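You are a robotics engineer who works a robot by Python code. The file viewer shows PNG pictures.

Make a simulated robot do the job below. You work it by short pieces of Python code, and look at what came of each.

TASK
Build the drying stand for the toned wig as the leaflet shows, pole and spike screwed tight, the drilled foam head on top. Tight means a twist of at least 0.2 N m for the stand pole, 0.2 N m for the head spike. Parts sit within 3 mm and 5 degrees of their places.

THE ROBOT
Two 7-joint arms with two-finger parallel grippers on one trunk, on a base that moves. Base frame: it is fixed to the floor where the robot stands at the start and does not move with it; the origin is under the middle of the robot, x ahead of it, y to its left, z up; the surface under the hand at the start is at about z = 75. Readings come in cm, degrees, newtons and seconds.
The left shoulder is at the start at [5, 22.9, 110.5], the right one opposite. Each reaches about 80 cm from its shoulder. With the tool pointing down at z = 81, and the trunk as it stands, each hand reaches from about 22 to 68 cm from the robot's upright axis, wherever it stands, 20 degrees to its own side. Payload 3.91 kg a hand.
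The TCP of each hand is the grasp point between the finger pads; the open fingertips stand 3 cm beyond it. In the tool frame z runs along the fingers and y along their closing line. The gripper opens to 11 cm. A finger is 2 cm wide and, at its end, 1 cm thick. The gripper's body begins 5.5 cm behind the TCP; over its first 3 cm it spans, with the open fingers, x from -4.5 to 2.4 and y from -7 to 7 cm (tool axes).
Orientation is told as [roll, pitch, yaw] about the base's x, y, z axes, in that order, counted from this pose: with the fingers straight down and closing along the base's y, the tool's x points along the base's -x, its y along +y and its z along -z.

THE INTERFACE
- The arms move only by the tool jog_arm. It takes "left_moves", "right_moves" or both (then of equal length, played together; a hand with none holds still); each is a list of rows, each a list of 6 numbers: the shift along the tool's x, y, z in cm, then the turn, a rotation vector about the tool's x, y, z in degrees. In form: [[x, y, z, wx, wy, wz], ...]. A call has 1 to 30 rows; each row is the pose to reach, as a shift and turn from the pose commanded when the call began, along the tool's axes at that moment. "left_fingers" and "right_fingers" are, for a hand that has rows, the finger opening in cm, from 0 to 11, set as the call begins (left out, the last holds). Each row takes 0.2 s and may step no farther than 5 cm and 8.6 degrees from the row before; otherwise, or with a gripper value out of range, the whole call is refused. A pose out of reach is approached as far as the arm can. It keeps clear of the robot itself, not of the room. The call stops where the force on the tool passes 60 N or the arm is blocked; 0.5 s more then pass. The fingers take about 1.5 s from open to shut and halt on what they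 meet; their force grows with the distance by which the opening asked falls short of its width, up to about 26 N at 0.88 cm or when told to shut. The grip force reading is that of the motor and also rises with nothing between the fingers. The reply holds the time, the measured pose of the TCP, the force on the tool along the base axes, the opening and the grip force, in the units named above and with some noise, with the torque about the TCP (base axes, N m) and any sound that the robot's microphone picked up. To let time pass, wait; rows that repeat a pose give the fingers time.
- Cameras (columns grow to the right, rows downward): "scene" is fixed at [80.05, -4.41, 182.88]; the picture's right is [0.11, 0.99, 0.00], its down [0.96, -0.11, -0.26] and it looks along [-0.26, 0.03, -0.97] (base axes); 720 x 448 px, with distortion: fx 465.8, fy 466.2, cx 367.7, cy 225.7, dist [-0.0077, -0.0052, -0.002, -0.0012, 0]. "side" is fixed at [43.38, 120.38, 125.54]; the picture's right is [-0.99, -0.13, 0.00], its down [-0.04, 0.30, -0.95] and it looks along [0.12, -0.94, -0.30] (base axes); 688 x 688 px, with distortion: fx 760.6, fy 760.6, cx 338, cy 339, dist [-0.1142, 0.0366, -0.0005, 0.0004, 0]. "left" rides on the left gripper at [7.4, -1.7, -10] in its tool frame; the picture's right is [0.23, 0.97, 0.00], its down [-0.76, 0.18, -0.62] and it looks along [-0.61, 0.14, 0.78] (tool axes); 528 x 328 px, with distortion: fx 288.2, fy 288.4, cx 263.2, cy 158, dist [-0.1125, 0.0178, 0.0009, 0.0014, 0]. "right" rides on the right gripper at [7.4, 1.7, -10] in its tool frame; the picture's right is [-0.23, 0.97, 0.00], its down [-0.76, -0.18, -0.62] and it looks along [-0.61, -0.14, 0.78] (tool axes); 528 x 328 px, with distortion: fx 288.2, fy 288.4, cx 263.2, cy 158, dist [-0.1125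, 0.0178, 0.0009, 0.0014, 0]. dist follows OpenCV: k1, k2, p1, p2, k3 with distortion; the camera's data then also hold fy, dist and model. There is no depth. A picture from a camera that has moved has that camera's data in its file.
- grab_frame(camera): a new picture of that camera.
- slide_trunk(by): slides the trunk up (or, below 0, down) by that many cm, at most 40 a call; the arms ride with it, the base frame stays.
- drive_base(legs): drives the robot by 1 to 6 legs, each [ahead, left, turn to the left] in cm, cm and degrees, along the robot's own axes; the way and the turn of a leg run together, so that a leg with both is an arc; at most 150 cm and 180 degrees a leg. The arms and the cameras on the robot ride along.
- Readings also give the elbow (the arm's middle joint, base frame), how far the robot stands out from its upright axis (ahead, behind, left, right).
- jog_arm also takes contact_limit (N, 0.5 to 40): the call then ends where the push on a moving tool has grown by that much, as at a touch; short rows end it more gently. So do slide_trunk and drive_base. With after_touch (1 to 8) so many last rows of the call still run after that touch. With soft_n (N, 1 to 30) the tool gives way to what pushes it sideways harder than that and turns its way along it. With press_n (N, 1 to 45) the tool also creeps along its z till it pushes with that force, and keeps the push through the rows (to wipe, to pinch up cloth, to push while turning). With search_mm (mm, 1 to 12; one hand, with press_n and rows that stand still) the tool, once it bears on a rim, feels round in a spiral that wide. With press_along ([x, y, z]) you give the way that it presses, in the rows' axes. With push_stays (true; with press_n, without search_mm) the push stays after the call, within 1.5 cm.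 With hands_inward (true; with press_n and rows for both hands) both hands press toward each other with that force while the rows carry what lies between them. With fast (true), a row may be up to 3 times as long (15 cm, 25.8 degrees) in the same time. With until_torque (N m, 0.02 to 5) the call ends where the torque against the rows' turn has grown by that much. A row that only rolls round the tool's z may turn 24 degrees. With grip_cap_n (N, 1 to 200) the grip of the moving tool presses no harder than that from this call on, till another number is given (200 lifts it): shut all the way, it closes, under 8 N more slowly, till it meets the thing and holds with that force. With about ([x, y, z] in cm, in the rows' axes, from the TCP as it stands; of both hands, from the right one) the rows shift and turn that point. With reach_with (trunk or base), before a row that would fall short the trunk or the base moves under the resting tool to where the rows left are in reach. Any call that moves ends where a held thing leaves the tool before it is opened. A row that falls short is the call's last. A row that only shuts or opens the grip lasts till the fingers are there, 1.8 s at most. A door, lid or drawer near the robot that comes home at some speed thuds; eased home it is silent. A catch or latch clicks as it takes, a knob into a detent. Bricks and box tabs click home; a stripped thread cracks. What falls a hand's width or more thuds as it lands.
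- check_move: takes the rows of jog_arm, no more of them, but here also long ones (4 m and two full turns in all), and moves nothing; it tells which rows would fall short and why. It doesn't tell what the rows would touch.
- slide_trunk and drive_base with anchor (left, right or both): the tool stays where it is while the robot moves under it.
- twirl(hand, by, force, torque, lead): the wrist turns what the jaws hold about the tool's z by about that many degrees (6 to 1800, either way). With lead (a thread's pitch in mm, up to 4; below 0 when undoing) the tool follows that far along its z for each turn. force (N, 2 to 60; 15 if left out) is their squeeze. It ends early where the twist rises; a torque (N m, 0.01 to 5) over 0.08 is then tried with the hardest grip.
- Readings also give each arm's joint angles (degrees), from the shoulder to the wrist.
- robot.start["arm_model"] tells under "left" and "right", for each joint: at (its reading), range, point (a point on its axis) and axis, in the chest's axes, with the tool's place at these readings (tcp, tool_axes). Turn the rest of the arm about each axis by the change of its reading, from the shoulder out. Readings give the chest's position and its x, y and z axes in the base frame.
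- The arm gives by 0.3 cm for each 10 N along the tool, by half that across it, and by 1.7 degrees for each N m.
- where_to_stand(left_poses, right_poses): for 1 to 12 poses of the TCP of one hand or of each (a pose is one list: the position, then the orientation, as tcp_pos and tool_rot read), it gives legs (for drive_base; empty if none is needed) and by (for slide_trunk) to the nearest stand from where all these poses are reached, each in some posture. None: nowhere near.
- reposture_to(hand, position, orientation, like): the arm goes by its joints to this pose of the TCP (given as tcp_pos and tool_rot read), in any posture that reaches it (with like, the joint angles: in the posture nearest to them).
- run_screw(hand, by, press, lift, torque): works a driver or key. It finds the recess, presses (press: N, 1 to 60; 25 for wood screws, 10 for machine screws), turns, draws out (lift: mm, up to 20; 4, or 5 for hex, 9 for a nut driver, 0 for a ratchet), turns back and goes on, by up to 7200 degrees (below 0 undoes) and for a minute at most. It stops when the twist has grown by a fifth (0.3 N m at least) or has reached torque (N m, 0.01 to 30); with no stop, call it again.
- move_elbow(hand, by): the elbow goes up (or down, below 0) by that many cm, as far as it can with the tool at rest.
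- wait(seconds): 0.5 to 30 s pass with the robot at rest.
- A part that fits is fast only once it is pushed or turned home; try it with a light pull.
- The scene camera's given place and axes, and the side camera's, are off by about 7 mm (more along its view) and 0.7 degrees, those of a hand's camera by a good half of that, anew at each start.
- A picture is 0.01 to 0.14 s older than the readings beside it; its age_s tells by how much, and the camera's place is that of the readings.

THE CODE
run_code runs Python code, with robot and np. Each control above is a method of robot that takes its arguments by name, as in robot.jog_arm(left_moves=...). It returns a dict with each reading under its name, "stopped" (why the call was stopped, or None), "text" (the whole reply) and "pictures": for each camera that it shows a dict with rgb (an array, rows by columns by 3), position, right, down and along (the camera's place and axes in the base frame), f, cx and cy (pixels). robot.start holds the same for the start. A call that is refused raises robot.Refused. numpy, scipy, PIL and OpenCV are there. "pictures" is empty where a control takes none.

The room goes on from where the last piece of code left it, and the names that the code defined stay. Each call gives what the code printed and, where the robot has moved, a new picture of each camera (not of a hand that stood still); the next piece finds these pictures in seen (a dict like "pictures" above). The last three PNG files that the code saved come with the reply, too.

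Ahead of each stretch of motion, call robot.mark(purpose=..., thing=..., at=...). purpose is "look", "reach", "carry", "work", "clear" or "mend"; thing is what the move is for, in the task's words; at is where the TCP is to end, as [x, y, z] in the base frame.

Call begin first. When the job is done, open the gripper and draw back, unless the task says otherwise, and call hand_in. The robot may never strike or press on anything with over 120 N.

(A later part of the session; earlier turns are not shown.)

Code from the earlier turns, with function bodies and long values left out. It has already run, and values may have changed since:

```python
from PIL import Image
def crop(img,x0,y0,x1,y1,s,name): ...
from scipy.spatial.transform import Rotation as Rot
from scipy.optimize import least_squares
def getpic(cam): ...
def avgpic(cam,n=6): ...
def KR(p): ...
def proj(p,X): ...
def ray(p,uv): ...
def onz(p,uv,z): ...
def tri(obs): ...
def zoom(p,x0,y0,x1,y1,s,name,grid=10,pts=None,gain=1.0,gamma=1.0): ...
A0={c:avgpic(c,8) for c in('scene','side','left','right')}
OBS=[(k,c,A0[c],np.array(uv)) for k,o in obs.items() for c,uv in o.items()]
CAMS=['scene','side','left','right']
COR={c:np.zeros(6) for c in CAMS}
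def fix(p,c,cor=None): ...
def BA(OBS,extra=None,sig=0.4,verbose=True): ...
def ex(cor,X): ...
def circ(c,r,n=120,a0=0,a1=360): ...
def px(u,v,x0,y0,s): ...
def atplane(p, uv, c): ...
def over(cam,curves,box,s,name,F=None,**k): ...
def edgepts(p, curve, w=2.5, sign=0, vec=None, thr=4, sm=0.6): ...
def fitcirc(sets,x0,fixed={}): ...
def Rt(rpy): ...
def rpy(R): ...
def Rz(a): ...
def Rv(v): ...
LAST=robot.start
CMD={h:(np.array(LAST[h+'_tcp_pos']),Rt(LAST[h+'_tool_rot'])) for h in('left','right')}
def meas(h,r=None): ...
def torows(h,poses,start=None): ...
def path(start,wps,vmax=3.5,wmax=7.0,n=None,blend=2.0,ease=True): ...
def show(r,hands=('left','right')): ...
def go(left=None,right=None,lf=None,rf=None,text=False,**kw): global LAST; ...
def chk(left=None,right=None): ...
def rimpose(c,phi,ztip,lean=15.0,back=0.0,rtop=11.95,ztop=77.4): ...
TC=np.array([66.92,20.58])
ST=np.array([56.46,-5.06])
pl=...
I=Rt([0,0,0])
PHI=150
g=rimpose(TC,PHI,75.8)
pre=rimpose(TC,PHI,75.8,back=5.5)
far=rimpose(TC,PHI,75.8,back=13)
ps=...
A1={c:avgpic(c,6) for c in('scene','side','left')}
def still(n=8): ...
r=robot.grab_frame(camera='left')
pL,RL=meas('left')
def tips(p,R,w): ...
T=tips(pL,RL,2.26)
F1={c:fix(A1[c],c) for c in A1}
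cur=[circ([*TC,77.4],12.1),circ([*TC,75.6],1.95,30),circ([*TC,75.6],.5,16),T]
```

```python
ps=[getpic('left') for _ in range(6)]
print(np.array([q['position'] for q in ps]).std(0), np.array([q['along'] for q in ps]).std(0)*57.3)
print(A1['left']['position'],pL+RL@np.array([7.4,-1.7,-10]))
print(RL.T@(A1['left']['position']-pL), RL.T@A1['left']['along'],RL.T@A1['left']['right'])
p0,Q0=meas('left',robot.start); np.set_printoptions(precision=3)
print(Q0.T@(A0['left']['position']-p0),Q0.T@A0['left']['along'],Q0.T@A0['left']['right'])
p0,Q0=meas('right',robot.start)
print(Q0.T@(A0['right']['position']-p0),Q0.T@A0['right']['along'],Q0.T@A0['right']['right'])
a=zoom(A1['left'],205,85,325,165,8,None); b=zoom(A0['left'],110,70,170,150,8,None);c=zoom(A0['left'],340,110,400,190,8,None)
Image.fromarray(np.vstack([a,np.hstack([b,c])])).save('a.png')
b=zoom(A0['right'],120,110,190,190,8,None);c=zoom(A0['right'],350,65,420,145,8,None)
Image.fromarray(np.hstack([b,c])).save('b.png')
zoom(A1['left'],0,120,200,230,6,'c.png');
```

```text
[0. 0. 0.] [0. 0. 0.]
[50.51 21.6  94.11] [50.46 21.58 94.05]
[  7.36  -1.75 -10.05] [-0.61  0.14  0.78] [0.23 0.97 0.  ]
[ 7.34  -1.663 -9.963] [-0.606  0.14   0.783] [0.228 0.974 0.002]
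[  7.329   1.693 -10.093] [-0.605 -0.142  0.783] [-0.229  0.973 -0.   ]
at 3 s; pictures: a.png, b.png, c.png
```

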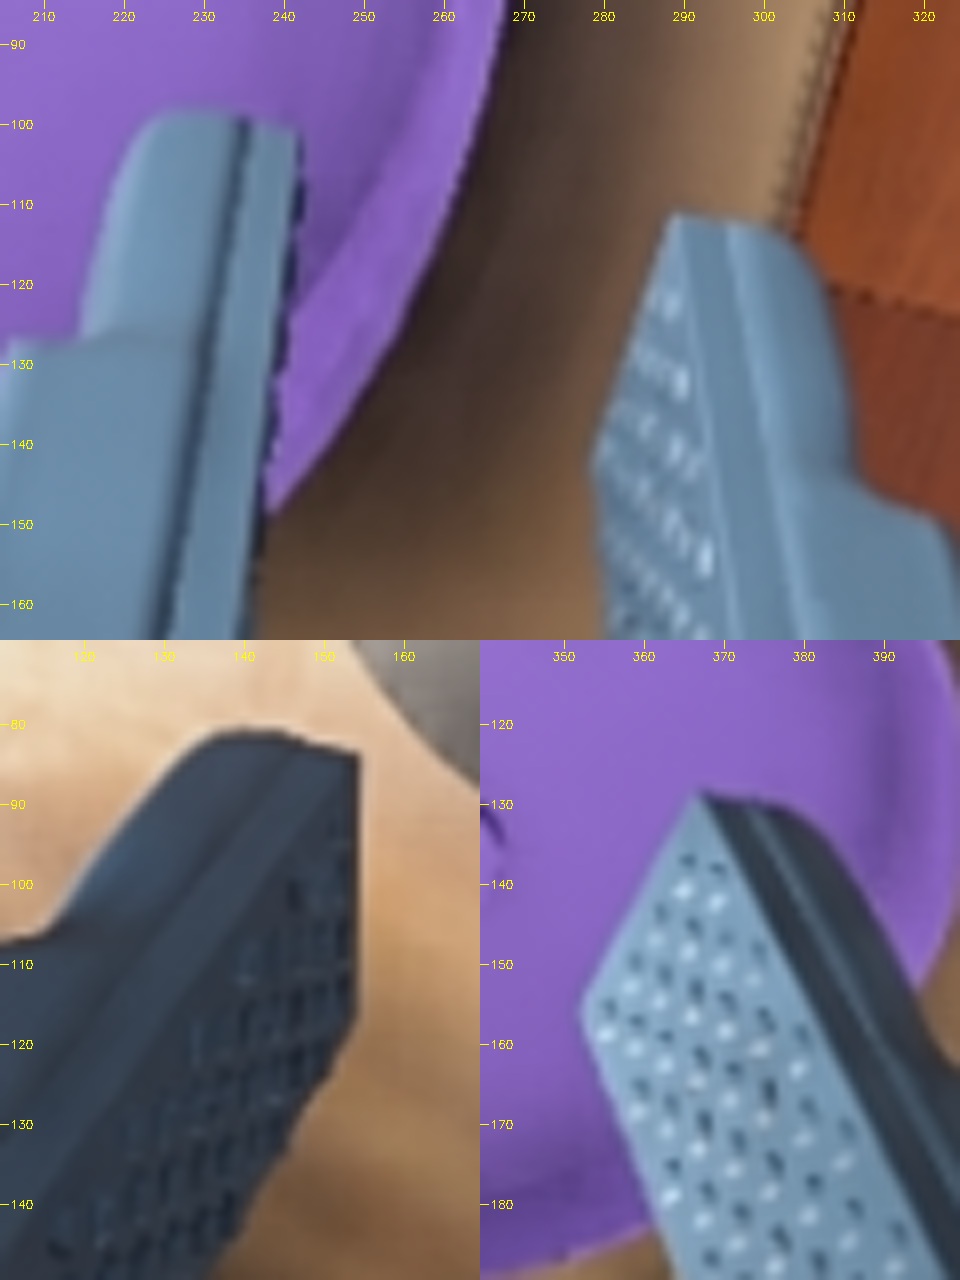

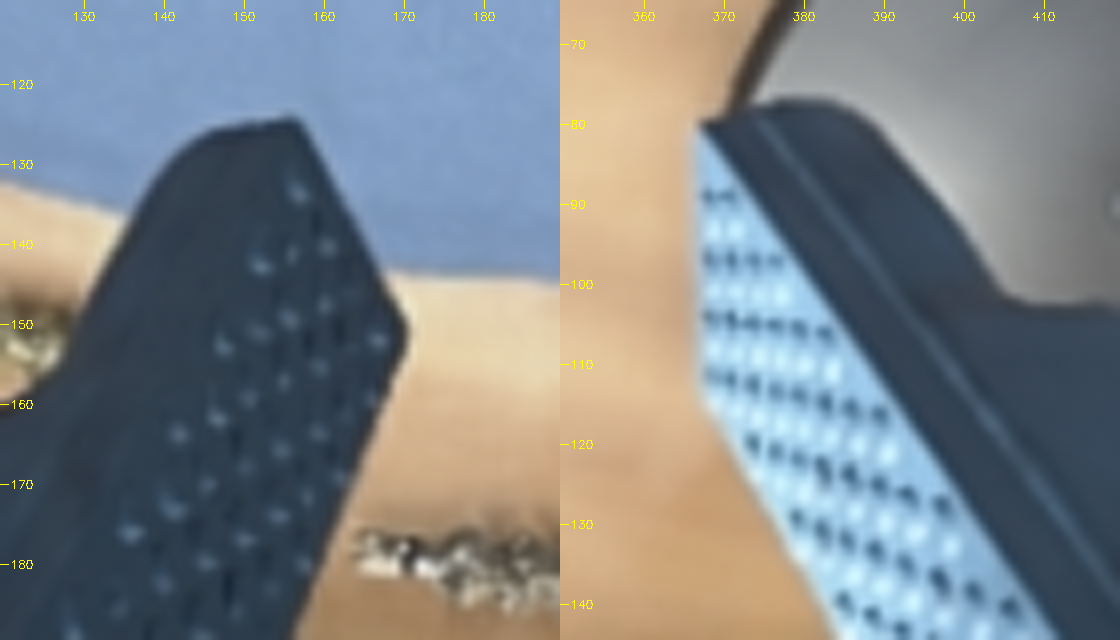

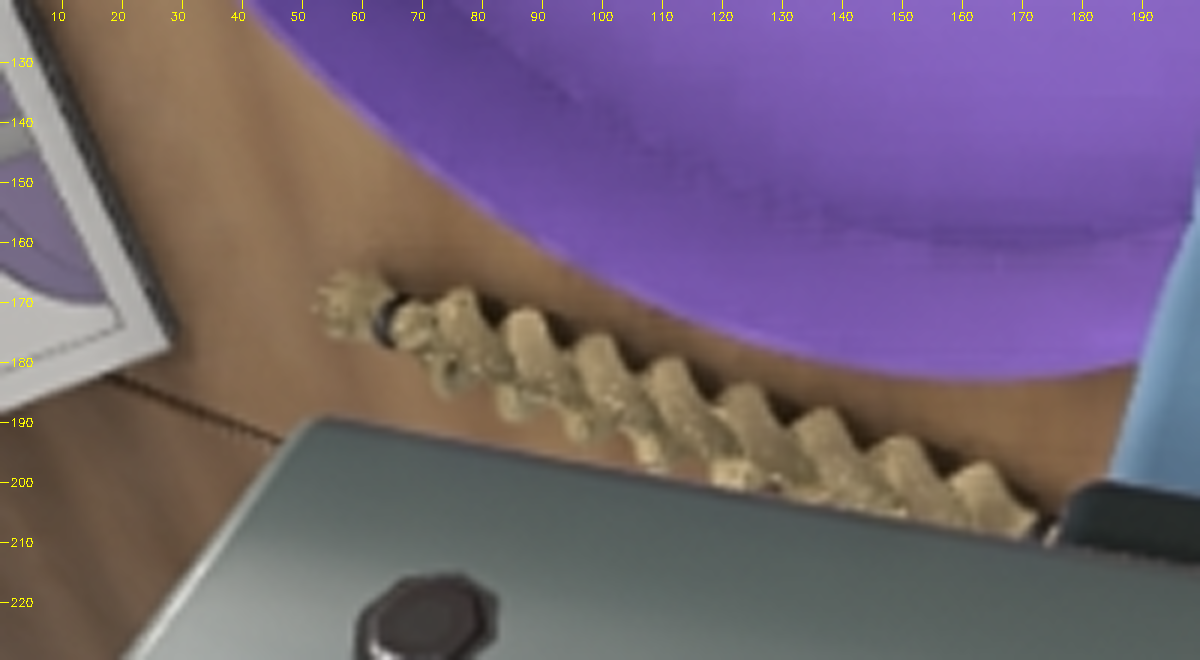

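```python
MOUNT={}
for h,s in(('left',1),('right',-1)):
    rt=np.array([s*.228,.9737,0]); al=np.array([-.6062,s*.1419,.7826]); rt/=np.linalg.norm(rt); al-=rt*(al@rt); al/=np.linalg.norm(al)
    MOUNT[h]=dict(position=np.array([7.35,-s*1.72,-10.02]),right=rt,down=np.cross(al,rt),along=al)
def toolcam(h): return {**{k:A0[h][k] for k in('f','fy','cx','cy','dist')},**MOUNT[h]}
def tcp_from(p,h):
    _,Rc=KR(p); _,Rm=KR(toolcam(h)); R=Rc.T@Rm
    return p['position']-R@MOUNT[h]['position'],R
for h in('left','right'): print(tcp_from(A0[h],h)[0],rpy(tcp_from(A0[h],h)[1]),np.array(robot.start['arm_model'][h]['tcp'])+robot.start['chest position'])
print(tcp_from(A1['left'],'left')[0],rpy(tcp_from(A1['left'],'left')[1]),CMD['left'][0])
FING=[('left',11,1,-1,(154.5,83.6)),('left',11,-1,-1,(154.2,116.3)),('left',11,1,1,(366.8,128.3)),('left',11,-1,1,(351.8,155.8)),
      ('left',2.22,1,-1,(242.0,100.8)),('left',2.22,1,1,(288.5,111.0)),('left',2.22,-1,1,(278.0,141.5)),
      ('right',11,1,-1,(156.7,123.9)),('right',11,-1,-1,(170.8,150.7)),('right',11,1,1,(366.5,79.7)),('right',11,-1,1,(366.5,114.0))]
OBS.append(('tray','left',A1['left'],np.array([117.4,37.5])))
OBS.append(('l3','left',A1['left'],np.array([28.0,177.3])))
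OBS.append(('l3','side',A0['side'],np.array(px(305,1003,0,225,4))))
def exf(cor,X,ret=False):
    # finger shape solved linearly inside: half width hx, tip z, pad offset
    def rr(s):
        r=[]
        for h,w,sx,sy,uv in FING:
            r+=list((proj(fix(toolcam(h),h,cor),[sx*s[0],sy*(w/2+s[2]),s[1]])[0]-uv)/.7)
        return np.r_[r,(s[0]-1)/.1,(s[1]-3)/.05,s[2]/.05]
    s=np.array([1.,3,0]); r0=rr(s); J=np.stack([(rr(s+1e-3*e)-r0)/1e-3 for e in np.eye(3)],1)
    d=-np.linalg.lstsq(J,r0,rcond=None)[0]
    if ret: print('finger',s+d,np.round((r0+J@d)*.7,1))
    return ex(cor,X)+list(r0+J@d)
cor,X=BA(OBS,exf); COR.update(cor); exf(cor,X,True);
```

```text
[ 47.941   3.062 109.839] [-0.041 -0.005 -0.005] [ 47.99   3.07 109.84]
[ 39.159 -27.748 109.664] [ 0.033 -0.042  0.052] [ 39.22 -27.81 109.52]
[54.936 27.462 83.94 ] [-14.935   0.352  60.144] [55.037 27.441 84.01 ]
scene [ 0.131 -0.017 -0.604  0.083 -0.321 -0.18 ] [0.276 0.309 0.215 0.174 0.14  0.117]
side [-0.153 -0.01  -0.413  0.085 -0.176 -0.012] [0.281 0.297 0.389 0.134 0.123 0.139]
left [ 0.06  -0.309 -0.143 -0.036 -0.162  0.126] [0.032 0.045 0.094 0.101 0.096 0.095]
right [ 0.129 -0.103 -0.311  0.085 -0.121  0.013] [0.051 0.054 0.092 0.141 0.154 0.119]
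b1 [ 59.099 -25.586  75.695] [0.13  0.107 0.196] res 0.35
b2 [ 39.594 -18.159  75.691] [0.122 0.124 0.199] res 0.55
b3 [ 36.785 -25.44   75.705] [0.124 0.133 0.201] res 0.04
b4 [ 56.227 -33.037  75.714] [0.143 0.123 0.203] res 0.45
disc [ 41.567 -23.129  76.993] [0.099 0.085 0.208] res 0.14
knob [79.946 59.862 76.739] [0.18  0.167 0.157] res 0.15
l1 [76.285 -6.987 75.281] [0.154 0.096 0.177] res 0.14
l2 [ 90.309 -12.661 101.433] [0.167 0.129 0.177] res 0.19
l3 [91.727 32.186 75.346] [0.201 0.107 0.142] res 0.14
plate [84.408 71.567 75.313] [0.22  0.288 0.268] res 0.01
pole [ 54.491 -28.065  86.774] [0.119 0.078 0.177] res 0.22
pstud [ 54.489 -28.063  89.464] [0.12  0.078 0.173] res 0.19
spike [ 47.955 -25.609  82.932] [0.108 0.082 0.191] res 0.06
stud [56.357 -4.915 79.715] [0.107 0.067 0.169] res 0.36
tray [66.862 20.894 75.562] [0.12  0.052 0.153] res 0.36
finger [0.966 2.996 0.069] [-0.2 -0.1 -0.4  0.8 -0.4 -0.2  0.  -0.1  0.7  0.4 -0.3 -0.2  0.2 -0.4 -0.1 -0.1  0.3  0.6 -0.4 -0.   0.4 -0.8 -0.2 -0.1  1. ]
at 3 s; pictures: none, as the robot has not moved
```

```python
np.set_printoptions(precision=2)
TC=X['tray'][:2].copy(); ST=X['stud'][:2].copy()
g=rimpose(TC,PHI,75.78,lean=15.5,rtop=11.97,ztop=77.35)
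gp=(g[0]+[0.05,0,0.03],g[1])
r=go(left=path(CMD['left'],[gp],vmax=2.0))
if r['stopped'] is None and abs(r['left_ft_force'][2])<3:
    r=go(left=[gp],lf=0)
```

```text
t 4.8 stopped: None
  left [56.15, 26.99, 78.64] [-15.4, 0.1, 60.1] F [-0.4, -0.7, 0.4] T [0.01, 0.0, 0.02] w 2.26 gf 0.0 q [76.2, 47.2, -93.5, 80.3, -98.4, 59.6, -85.0] elb [27.01, 44.24, 105.16]
   {"left joints allow a turn about the tool's z of": [80.0, -260.0], 'trunk travel left (down, up)': [-32.5, 17.8], 'robot x, y, heading': [0.23, 0.19, 0.2], 'chest position': [0.02, -0.0, 110.4]}
t 5.6 stopped: None
  left [56.14, 27.01, 78.63] [-15.2, -0.1, 60.1] F [0.5, 0.9, 0.1] T [0.15, 0.1, 0.0] w 0.3 gf 26.0 q [76.3, 47.1, -93.6, 80.2, -98.4, 59.9, -85.0] elb [26.54, 44.25, 104.86]
   {"left joints allow a turn about the tool's z of": [80.0, -260.0], 'trunk travel left (down, up)': [-32.5, 17.8], 'robot x, y, heading': [0.23, 0.19, 0.2], 'chest position': [0.02, -0.0, 110.4]}
at 6 s; pictures: scene, left, side
```

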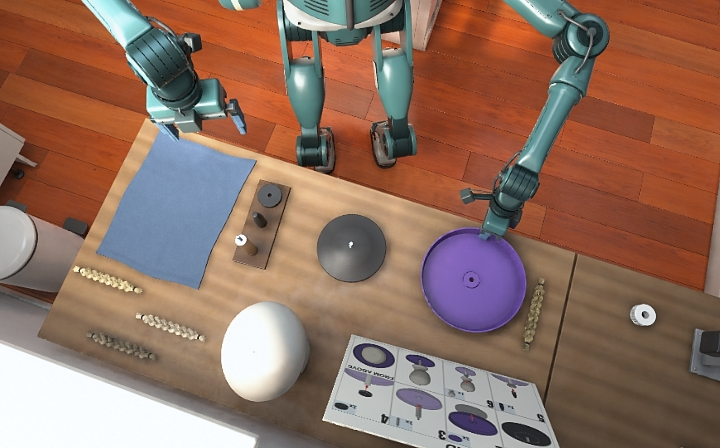

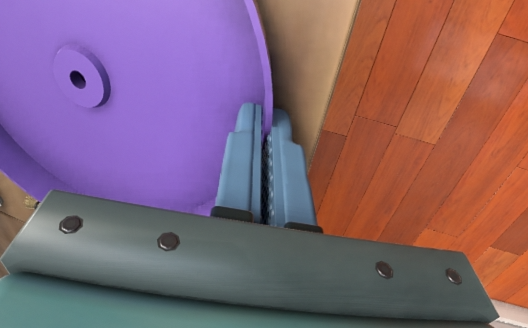

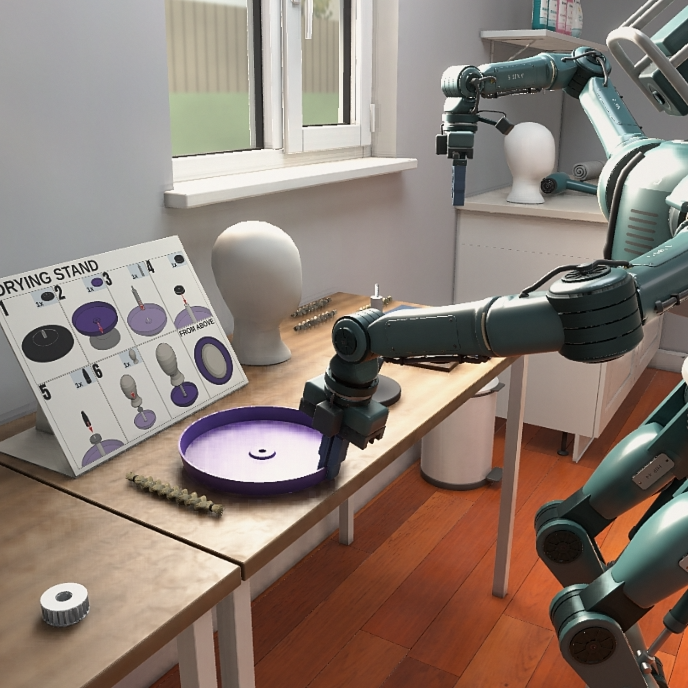

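```python
def snap(cams,n=4):
    A={c:avgpic(c,n) for c in cams}; return A,{c:fix(A[c],c) for c in cams}
def blob(p,uv,r,dark=True,frac=.5,ch=None):
    img=p['rgb'].astype(float); g=img.mean(2) if ch is None else img@np.array(ch)
    if dark: g=-g
    uv=np.array(uv,float)
    for _ in range(3):
        x0,y0=int(round(uv[0]))-r,int(round(uv[1]))-r; w=g[y0:y0+2*r+1,x0:x0+2*r+1]
        yy,xx=np.mgrid[y0:y0+2*r+1,x0:x0+2*r+1]; m=np.hypot(xx-uv[0],yy-uv[1])<=r
        lo=np.percentile(w[m],30); hi=np.percentile(w[m],97)
        a=np.clip(((w-lo)/(hi-lo)-frac)/.4+.5,0,1)*m
        uv=np.array([(a*xx).sum(),(a*yy).sum()])/a.sum()
    return uv
def circ3(c,nrm,r,n=120,a0=0,a1=360):
    Q=Rot.align_vectors([nrm],[[0,0,1]])[0].as_matrix()
    return circ([0,0,0],r,n,a0,a1)@Q.T+np.array(c)
A2,F2=snap(('scene','side','left'))
hb={'scene':blob(F2['scene'],(471,280),5,ch=[0,0,1]),'side':blob(F2['side'],(262,451),6,ch=[0,0,1]),'left':blob(F2['left'],(78,80),15,ch=[0,0,1])}
print(hb); h,res=tri([(F2[c],hb[c]) for c in hb]); print(h,res)
cur=[circ([*h[:2],h[2]+1.8],12.1),circ(h,1.95,30),circ(h,.5,16)]
over('left',cur,(0,0,340,220),3,'a.png',F=F2); over('side',cur,(170,395,360,505),6,'b.png',F=F2,gamma=.8); over('scene',cur,(410,215,540,345),7,'c.png',F=F2);
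```

```text
{'scene': array([470.91, 279.16]), 'side': array([261.96, 450.45]), 'left': array([77.22, 78.91])}
[67.24 21.88 76.03] [array([0.1, 0.1]), array([ 0. , -0.3]), array([ 1. , -0.2])]
at 6 s; pictures: a.png, b.png, c.png
```

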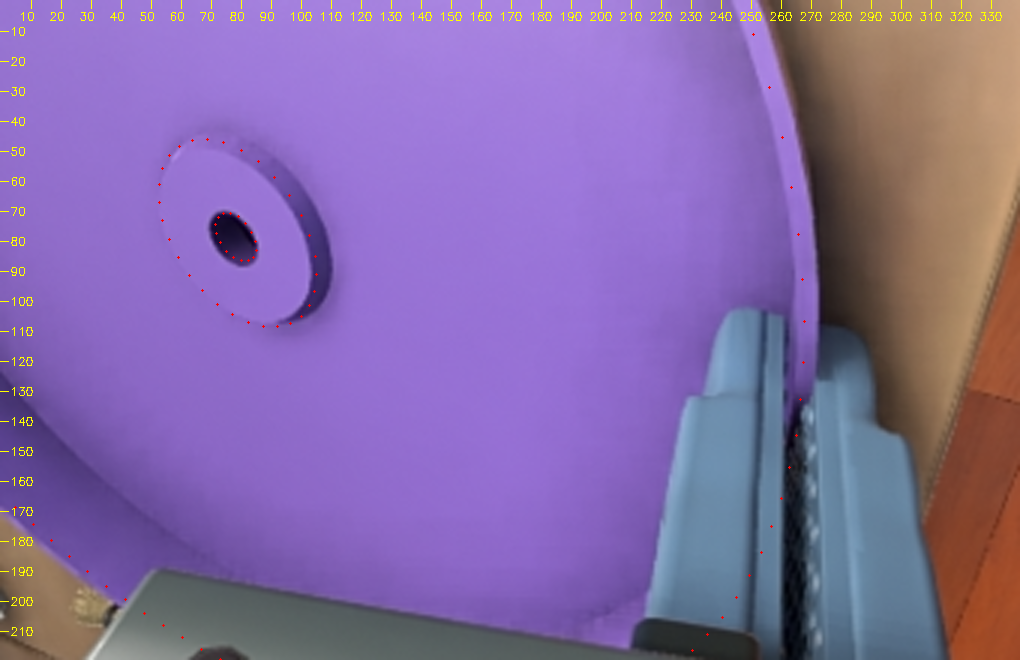

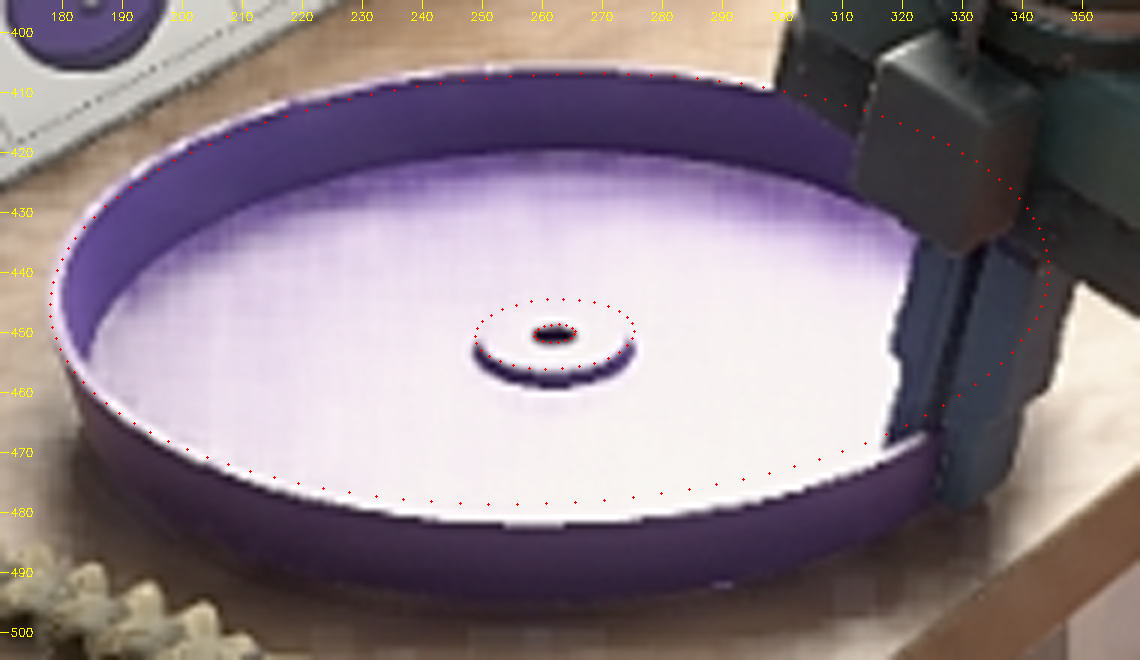

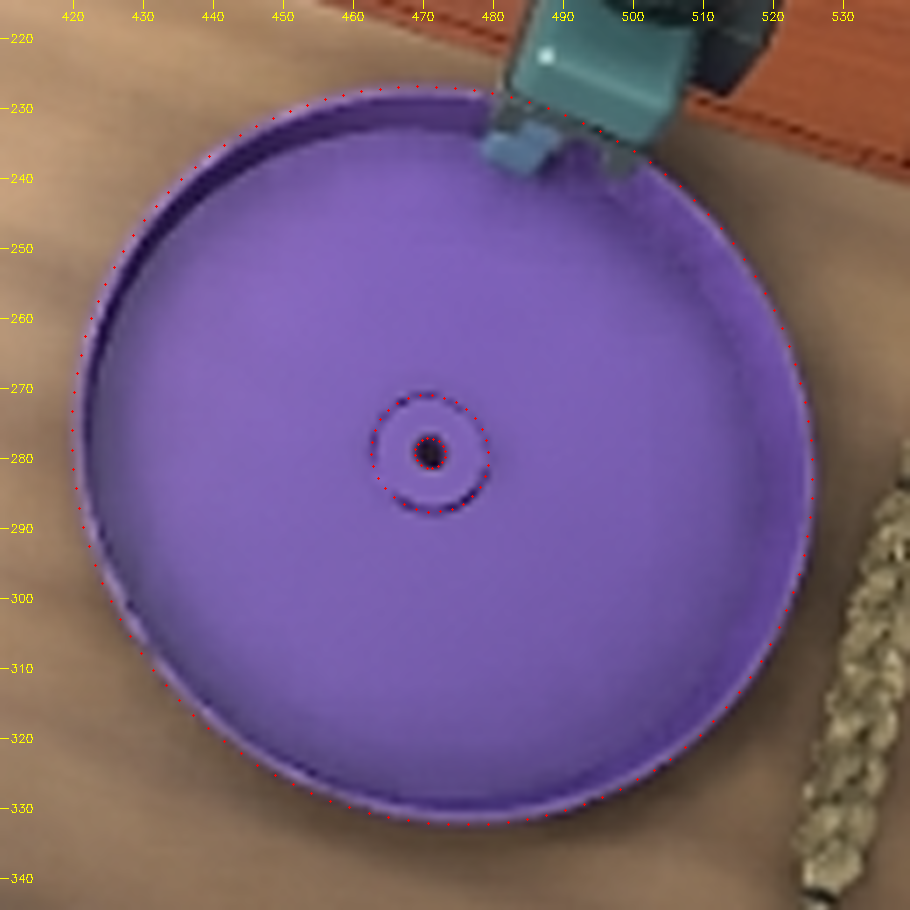

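```python
def nrm(a,b): 
    v=np.array([np.tan(np.radians(a)),np.tan(np.radians(b)),1]); return v/np.linalg.norm(v)
def cres(p,uv,curve):
    uv=uv[~np.isnan(uv[:,0])]; c=proj(p,curve); N=len(c); d=uv[:,None]-c[None]; i=np.argmin((d**2).sum(2),1)
    t=c[(i+1)%N]-c[i-1]; t/=np.linalg.norm(t,axis=1,keepdims=True); dd=uv-c[i]
    return dd[:,0]*t[:,1]-dd[:,1]*t[:,0]
def fittray(F,h,ab,arcs,hb=None):
    x=np.r_[h,ab]
    for it,w in enumerate((4,2,1.5)):
        n=nrm(*x[3:]); c=x[:3]+1.79*n
        sets=[(F[k],edgepts(F[k],circ3(c,n,R_,m,a0,a1),w=w*(2 if k in('left','right') else 1),vec=vec),R_) for k,R_,m,a0,a1,vec in arcs]
        def f(x):
            n=nrm(*x[3:]); r=[cres(p,uv,circ3(x[:3]+1.79*n,n,R_,720)) for p,uv,R_ in sets]
            if hb: r+=[3*(proj(F[k],x[:3])[0]-hb[k]) for k in hb]
            return np.concatenate(r)
        s=least_squares(f,x,loss='soft_l1',f_scale=.3,x_scale=1,diff_step=None); x=s.x
    print('tray',x,np.median(np.abs(s.fun)),len(s.fun)); return x
x=fittray(F2,h,(-1.7,1),[('scene',12.12,100,180,480,[-.7,0,.7]),('side',12.12,50,20,120,None),('side',11.8,50,230,360,None)],hb)
pT,RT=tcp_from(A2['left'],'left')
hole_t=RT.T@(x[:3]-pT); n_t=RT.T@nrm(*x[3:]); print(hole_t,n_t)
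def level(R,n_t): return Rot.align_vectors([[0,0,1]],[R@n_t])[0].as_matrix()@R
Rl=level(RT,n_t); print(rpy(Rl))
def traypose(hz,xy=None,R=None):
    R=Rl if R is None else R
    return np.r_[ST if xy is None else xy,hz]-R@hole_t,R
print(traypose(81.3)[0])
```

```text
tray [67.24 21.91 75.98 -1.82  1.42] 0.11281205605867681 192
[ -1.08 -10.98   5.72] [-0.01 -0.22 -0.97]
[-12.97  -0.39  60.1 ]
[45.42  0.11 84.4 ]
at 6 s; pictures: none, as the robot has not moved
```

```python
robot.mark(purpose='carry',thing='drip tray',at=[float(v) for v in traypose(78.2)[0]])
p0=CMD['left'][0]
ps=path(CMD['left'],[(p0+[-0.5,-0.5,7.0],Rl),traypose(83.5,ST+[0.5,1.5]),traypose(81.3)],vmax=2.6,blend=3)
print(len(ps)); r=go(left=ps)
A3,F3=snap(('scene','side','left','right'))
pT,RT=tcp_from(A3['left'],'left'); hp=pT+RT@hole_t; print(hp,RT@n_t)
cur=[circ3(hp+1.79*RT@n_t,RT@n_t,12.1),circ(hp,1.95,30),circ(hp,.5,16),[X['stud']]]
over('left',cur,(0,0,340,220),3,'a.png',F=F3); over('side',cur,(270,330,450,420),6,'b.png',F=F3,gamma=.8); over('scene',cur,(290,180,415,305),7,'c.png',F=F3);
```

```text
18
t 9.6 stopped: None
  left [45.45, 0.14, 84.34] [-13.1, -0.2, 60.1] F [-0.5, -0.3, -1.1] T [0.1, 0.16, -0.06] w 0.29 gf 25.7 q [83.6, 19.4, -95.4, 99.0, -107.7, 75.5, -37.7] elb [34.42, 31.37, 106.31]
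   {"left joints allow a turn about the tool's z of": [130.0, -250.0], 'trunk travel left (down, up)': [-32.5, 17.8], 'robot x, y, heading': [0.23, 0.19, 0.2], 'chest position': [0.12, -0.01, 110.06]}
[56.41 -4.87 81.43] [-0.  0.  1.]
at 10 s; pictures: scene, left, side, a.png, b.png, c.png
```

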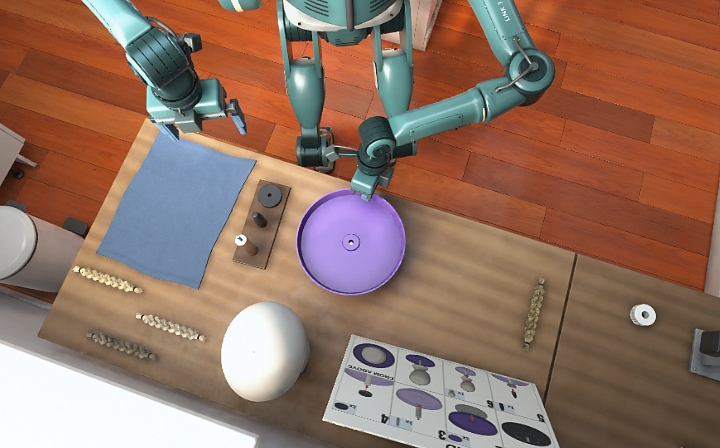

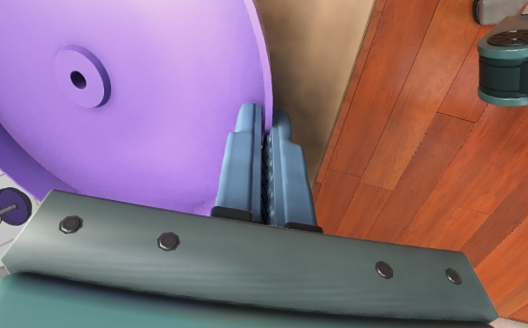

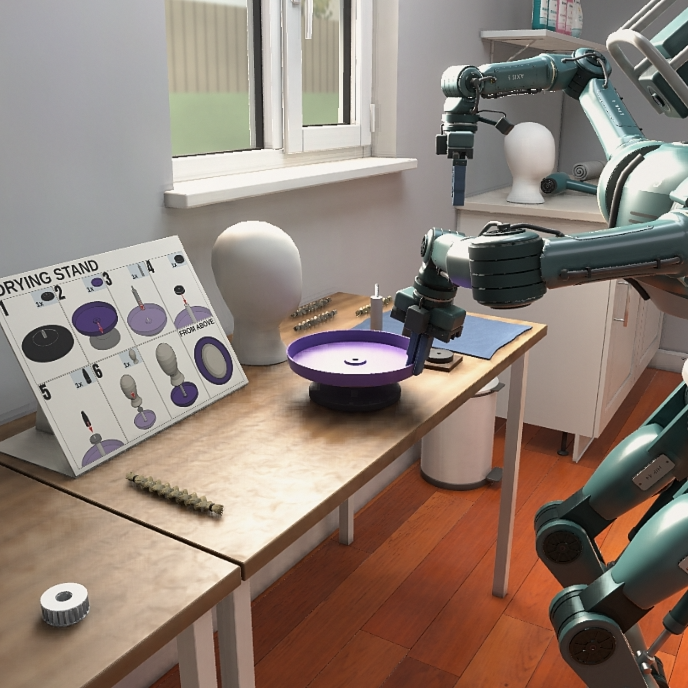

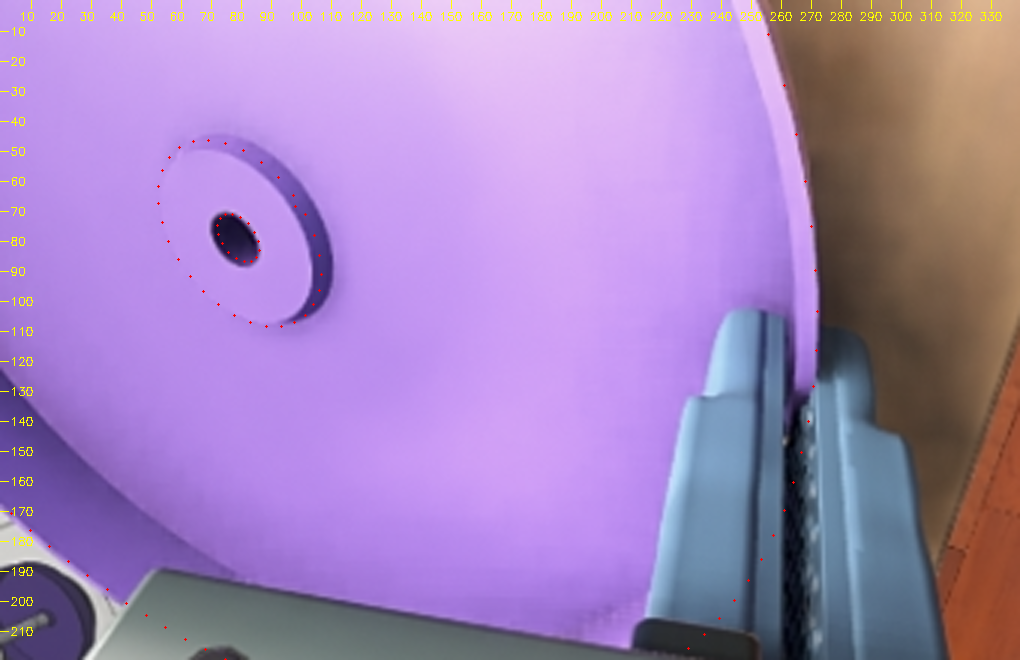

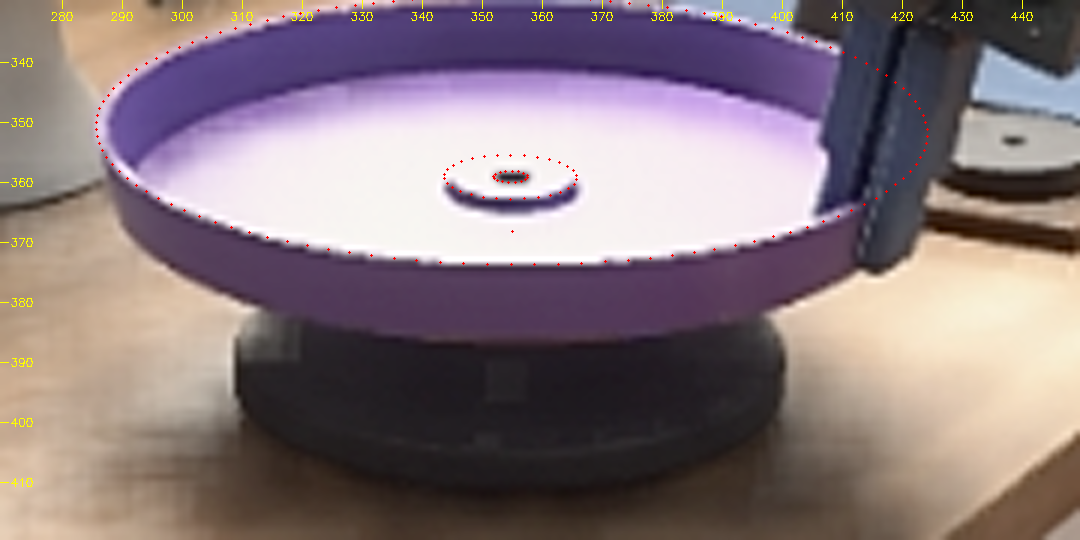

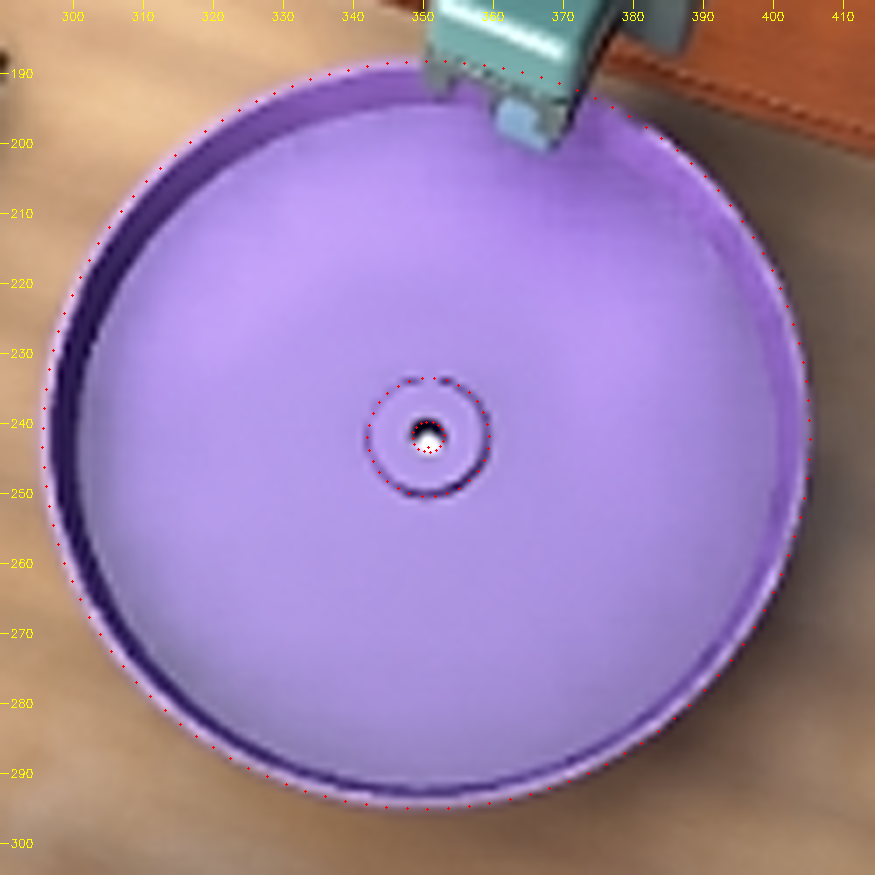

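```python
F0={c:fix(A0[c],c) for c in CAMS}; st=X['stud']
o=[(F0['scene'],edgepts(F0['scene'],circ([*st[:2],76.2],8.13,90,90,270),w=2)),(F0['left'],edgepts(F0['left'],circ([*st[:2],76.2],8.13,60,-90,40))),(F0['side'],edgepts(F0['side'],circ([*st[:2],76.2],8.13,60,30,160),w=1.5)),(F0['right'],edgepts(F0['right'],circ([*st[:2],76.2],8.13,60,30,120),w=1.5))]
bb=fitcirc(o,[*st[:2],76.2,8.15]); print('base',bb,'stud',st)
hb={'side':blob(F3['side'],(354.7,359),5,ch=[0,0,1]),'left':blob(F3['left'],(78,80),15,ch=[0,0,1])}
x=fittray(F3,hp,(0,0),[('scene',12.12,100,190,480,[-.7,0,.7]),('side',12.12,50,50,130,None),('side',11.8,50,250,370,None),('right',12.12,50,180,330,[-.7,0,.7])],hb)
ST=(bb[0][:2]+st[:2])/2; print(ST,ST-x[:2])
d=np.r_[ST-x[:2],0]; p0,Q=CMD['left']
ps=[(p0+d*min(1,k/2)+[0,0,-z],Q) for k,z in enumerate([.35,.7,1.0,1.3,1.6,1.9,2.2,2.5,2.75,3.0,3.2,3.4,3.55],1)]
r=go(left=ps,contact_limit=2.5)
pT,RT=tcp_from(r['pictures']['left'],'left'); print(pT+RT@hole_t)
```

```text
base (array([56.32, -4.91, 76.18,  8.15]), np.float64(0.11487866712633388), 270) stud [56.36 -4.91 79.72]
tray [56.36 -4.89 81.4  -0.09  0.03] 0.12142721572658804 249
[56.34 -4.91] [-0.03 -0.02]
t 12.4 stopped: stopped in row 12 (left hand): the force on the tool changed by as much as was asked; the commanded pose now lies on the row's line, as far along as the tool got
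  left [45.4, 0.12, 81.37] [-13.1, -0.2, 60.1] F [-0.6, 0.1, -1.1] T [0.05, 0.09, 0.0] w 0.29 gf 26.1 q [80.7, 18.7, -97.4, 97.3, -110.8, 72.9, -37.5] elb [34.69, 31.19, 105.08]
   {"left joints allow a turn about the tool's z of": [140.0, -250.0], 'trunk travel left (down, up)': [-32.1, 18.2], 'robot x, y, heading': [0.23, 0.19, 0.2], 'chest position': [0.12, -0.01, 110.06], 'stopped in row 12 (left hand)': "the force on the tool changed by as much as was asked; the commanded pose now lies on the row's line, as far along as the tool got"}
Traceback (most recent call last):
  File "code19", line 11, in <module>
    pT,RT=tcp_from(r['pictures']['left'],'left'); print(pT+RT@hole_t)
                   ~~~~~~~~~~~~~^^^^^^^^
KeyError: 'left'
at 12 s; pictures: scene, left, side
```

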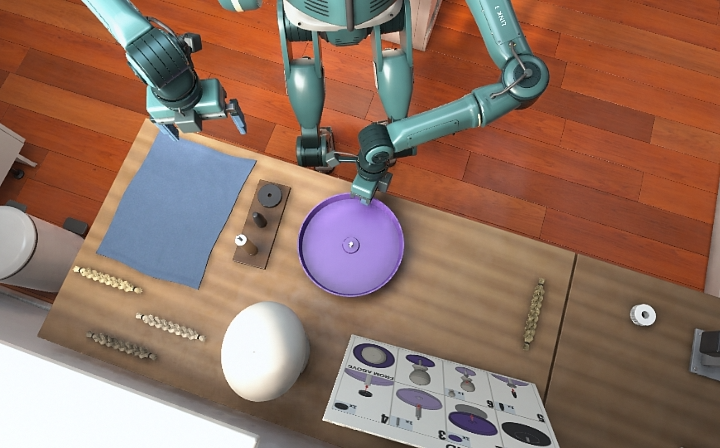

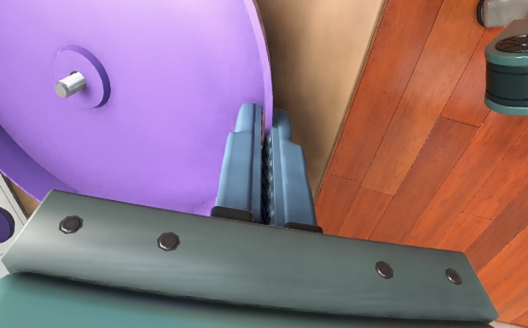

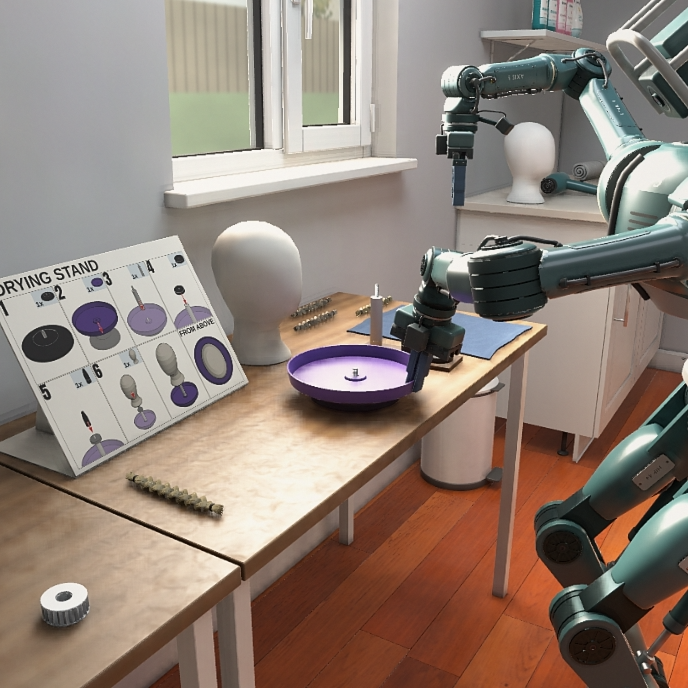

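```python
A4,F4=snap(('scene','side','left'))
pT,RT=tcp_from(A4['left'],'left'); hp=pT+RT@hole_t; print(pT,hp)
x=fittray(F4,hp,(0,0),[('scene',12.12,100,190,480,[-.7,0,.7]),('side',12.12,50,50,130,None),('side',11.8,50,250,370,None)])
cur=[circ(x[:3],1.95,30),circ(x[:3],.5,16),circ([*ST,79.72],.4,16)]
over('left',cur,(30,30,130,130),8,'a.png',F=F4); over('side',cur,(325,355,385,400),14,'b.png',F=F4,gamma=1.3);
```

```text
[45.42  0.07 81.44] [56.36 -4.98 78.37]
tray [56.33 -5.02 78.38 -0.22  0.17] 0.10214866955205815 200
at 12 s; pictures: a.png, b.png
```

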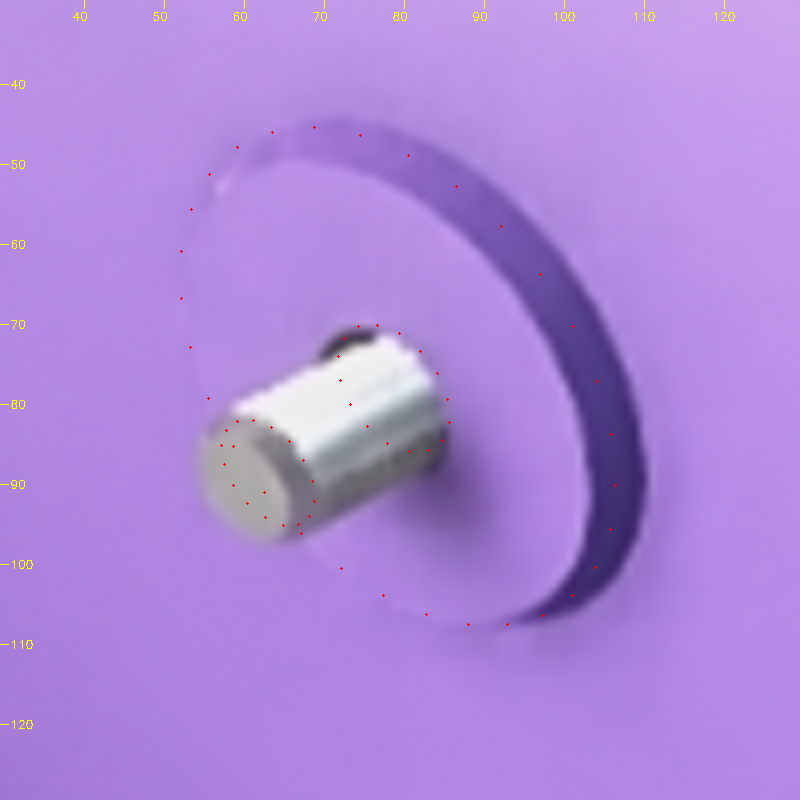

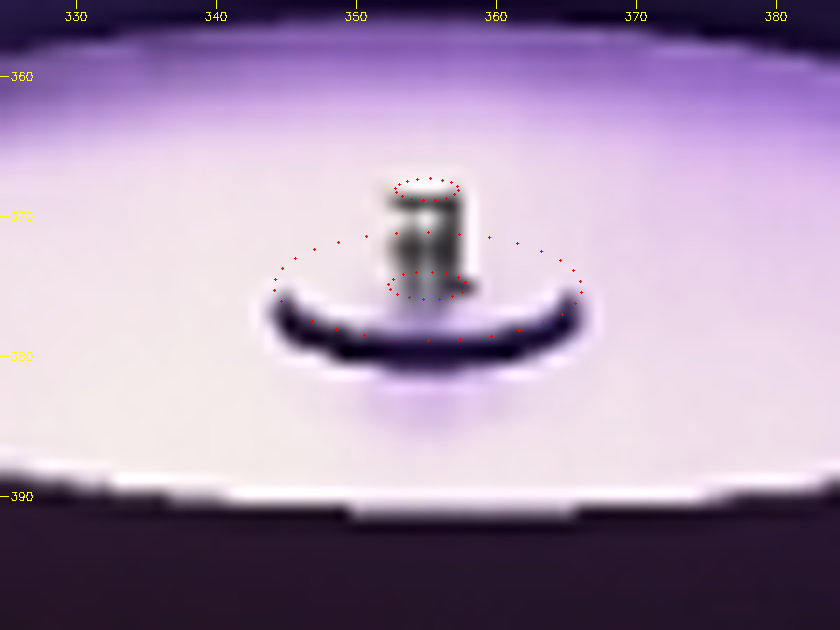

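```python
AM=robot.start['arm_model']
def fk(h,q,chest=None,allp=False):
    m=AM[h]; R=np.eye(3); t=np.zeros(3); pts=[]
    for i in range(7):
        a=np.array(m['axis'][i]); a=a/np.linalg.norm(a); p=np.array(m['point'][i]); Ri=Rv(a*(q[i]-m['at'][i]))
        pts.append(R@p+t); t=R@(p-Ri@p)+t; R=R@Ri
    cp,cR=chest if chest is not None else (np.array(LAST['chest position']),np.array(LAST['chest axes']).T)
    P_=cp+cR@(R@np.array(m['tcp'])+t); Q=cR@R@np.array(m['tool_axes']).T
    if allp: return P_,Q,[cp+cR@p for p in pts]
    return P_,Q
print(fk('left',LAST['left_joint angles'])[0],rpy(fk('left',LAST['left_joint angles'])[1]))
def ik(h,p,Q,q0,chest=None,elbz=None,wq=0.002):
    rg=np.array(AM[h]['range']); q0=np.clip(q0,rg[:,0]+1,rg[:,1]-1)
    def f(q):
        P_,R,pts=fk(h,q,chest,True)
        r=np.r_[P_-p,np.degrees(Rot.from_matrix(R@Q.T).as_rotvec())*.5,wq*(q-q0)]
        if elbz is not None: r=np.r_[r,.05*(pts[3][2]-elbz)]
        return r
    s=least_squares(f,q0,bounds=(rg[:,0],rg[:,1]),max_nfev=100); return s.x,np.linalg.norm(s.fun[:6]),fk(h,s.x,chest,True)[2]
rng=np.random.default_rng(0)
rg=np.array(AM['right']['range'])
seenq=[]
for k in range(14):
    q,e,pts=ik('right',np.array([54.5,-28,86.]),I,rng.uniform(rg[:,0],rg[:,1]),elbz=108)
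    if e<.1: print(np.round(q),pts[3])
for u in [(35,25,95),(30,30,95),(38,15,95),(40,22,90),(45,25,95)]: print(u,proj(F0['side'],u),proj(F0['scene'],u))
```

```text
[45.53  0.09 81.37] [-13.09  -0.22  60.13]
[ 110.  -23.  134.   78. -119.  -61.  -40.] [ 32.97 -12.12 118.61]
[ 110.  -23.  134.   78. -119.  -61.  -40.] [ 32.97 -12.12 118.61]
[  81.   44.  -86.   78.  -96.   87. -146.] [ 28.53 -43.06 106.68]
[  84.   44.  -90.   78.  -93.   85. -146.] [ 28.63 -43.08 107.73]
[  86.   44.  -93.   78.  -92.   84. -146.] [ 28.69 -43.07 108.27]
[ 83.  44. -89.  78.  86. -86.  34.] [ 28.59 -43.08 107.37]
[ 83.  44. -88.  78.  86. -86.  34.] [ 28.58 -43.08 107.25]
(35, 25, 95) [[494.45 342.72]] [[478.83 112.8 ]]
(30, 30, 95) [[537.82 356.73]] [[497.64  89.38]]
(38, 15, 95) [[468.53 320.42]] [[434.16 130.69]]
(40, 22, 90) [[453.74 369.27]] [[464.   146.15]]
(45, 25, 95) [[417.78 339.73]] [[487.49 156.62]]
at 12 s; pictures: none, as the robot has not moved
```

```python
p0,Q=CMD['left']; park=np.array([36,26,96.])
robot.mark(purpose='clear',thing='drip tray',at=list(map(float,park)))
r=go(left=[(p0,Q)],lf=2.4)
ps=path((p0,Q),[(p0-Q[:,2]*7,Q),(park,Rt([-5,0,55]))],blend=4)
r=go(left=ps)
Qp=Rt([0,0,-20]); PP=np.array([*X['pole'][:2],94.5])
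for ez in(108,114,120):
    q1,e,pts=ik('right',PP,Qp,np.array([84,44,-90,78,-93,85,-126.]),elbz=ez); q0=np.array(LAST['right_joint angles']); print(q1,e,pts[3])
    for s in np.linspace(0,1,7):
        P_,R_,pts=fk('right',q0+s*(q1-q0),None,True); print('   ',P_,np.round(rpy(R_)),pts[3])
```

```text
t 13.2 stopped: None
  left [45.41, 0.11, 81.38] [-13.1, -0.2, 60.1] F [0.1, 0.4, -0.2] T [0.03, -0.01, 0.01] w 2.4 gf 0.1 q [80.7, 18.7, -97.4, 97.3, -110.8, 72.9, -37.5] elb [34.69, 31.19, 105.08]
   {"left joints allow a turn about the tool's z of": [140.0, -250.0], 'trunk travel left (down, up)': [-32.1, 18.2], 'robot x, y, heading': [0.23, 0.19, 0.2], 'chest position': [0.11, -0.01, 110.06]}
t 16.3 stopped: None
  left [36.03, 26.04, 96.29] [-5.2, 0.0, 55.2] F [0.1, 0.3, 1.5] T [0.0, -0.01, 0.01] w 2.4 gf 0.0 q [93.9, 70.1, -84.6, 128.3, -85.4, 91.5, -66.3] elb [17.46, 51.36, 111.58]
   {"left joints allow a turn about the tool's z of": [100.0, -240.0], 'trunk travel left (down, up)': [-32.1, 18.2], 'robot x, y, heading': [0.23, 0.19, 0.2], 'chest position': [-0.0, 0.0, 110.48]}
[  83.15   43.25  -73.28   78.26  -97.45  100.68 -126.42] 0.0003175014866623788 [ 28.79 -42.74 108.2 ]
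    [ 39.19 -27.81 109.53] [ 0. -0.  0.] [ 14.13 -44.25 131.11]
    [ 38.81 -40.12 110.3 ] [  7.  -5. -20.] [  7.6  -49.68 126.  ]
    [ 37.79 -47.45 105.6 ] [ 15.  -2. -34.] [  5.05 -52.99 118.2 ]
    [ 39.49 -48.15  98.48] [ 19.   5. -38.] [  7.28 -53.88 110.36]
    [ 44.03 -43.2   93.07] [ 19.   9. -35.] [ 13.5  -52.3  105.16]
    [ 49.53 -35.46  91.64] [ 13.   8. -28.] [ 21.56 -48.46 104.35]
    [ 54.49 -28.07  94.5 ] [  0.  -0. -20.] [ 28.79 -42.74 108.2 ]
[  98.93   44.06  -98.7    78.26  -83.24   88.89 -126.35] 0.00011882957822403839 [ 28.42 -43.03 113.84]
    [ 39.19 -27.81 109.53] [ 0. -0.  0.] [ 14.13 -44.25 131.11]
    [ 38.55 -40.4  109.87] [  9.  -4. -23.] [  6.92 -49.72 126.04]
    [ 37.67 -46.95 104.35] [ 19.   1. -36.] [  4.35 -53.03 118.02]
    [ 40.03 -46.    96.92] [ 25.   9. -39.] [  7.24 -53.89 110.41]
    [ 44.84 -39.63  91.99] [ 24.  13. -33.] [ 14.21 -52.29 106.37]
    [ 49.85 -32.26  91.14] [ 16.  11. -26.] [ 22.35 -48.51 107.62]
    [ 54.49 -28.07  94.5 ] [ -0.  -0. -20.] [ 28.42 -43.03 113.84]
[ 113.77   39.75 -123.68   78.26  -68.14   77.06 -129.38] 0.0005889035669880042 [ 28.24 -41.44 119.49]
    [ 39.19 -27.81 109.53] [ 0. -0.  0.] [ 14.13 -44.25 131.11]
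    [ 38.31 -40.6  109.15] [ 13.  -3. -24.] [  6.29 -49.98 125.65]
    [ 37.87 -45.82 102.51] [ 26.   5. -37.] [  4.07 -53.27 116.97]
    [ 41.06 -42.39  94.85] [ 33.  14. -36.] [  8.14 -53.79 109.47]
    [ 45.81 -34.2   90.57] [ 31.  18. -29.] [ 16.19 -51.66 106.93]
    [ 49.98 -27.76  90.17] [ 20.  14. -22.] [ 24.18 -47.34 110.72]
    [ 54.49 -28.07  94.5 ] [ -0.  -0. -20.] [ 28.24 -41.44 119.49]
at 16 s; pictures: scene, left, side
```

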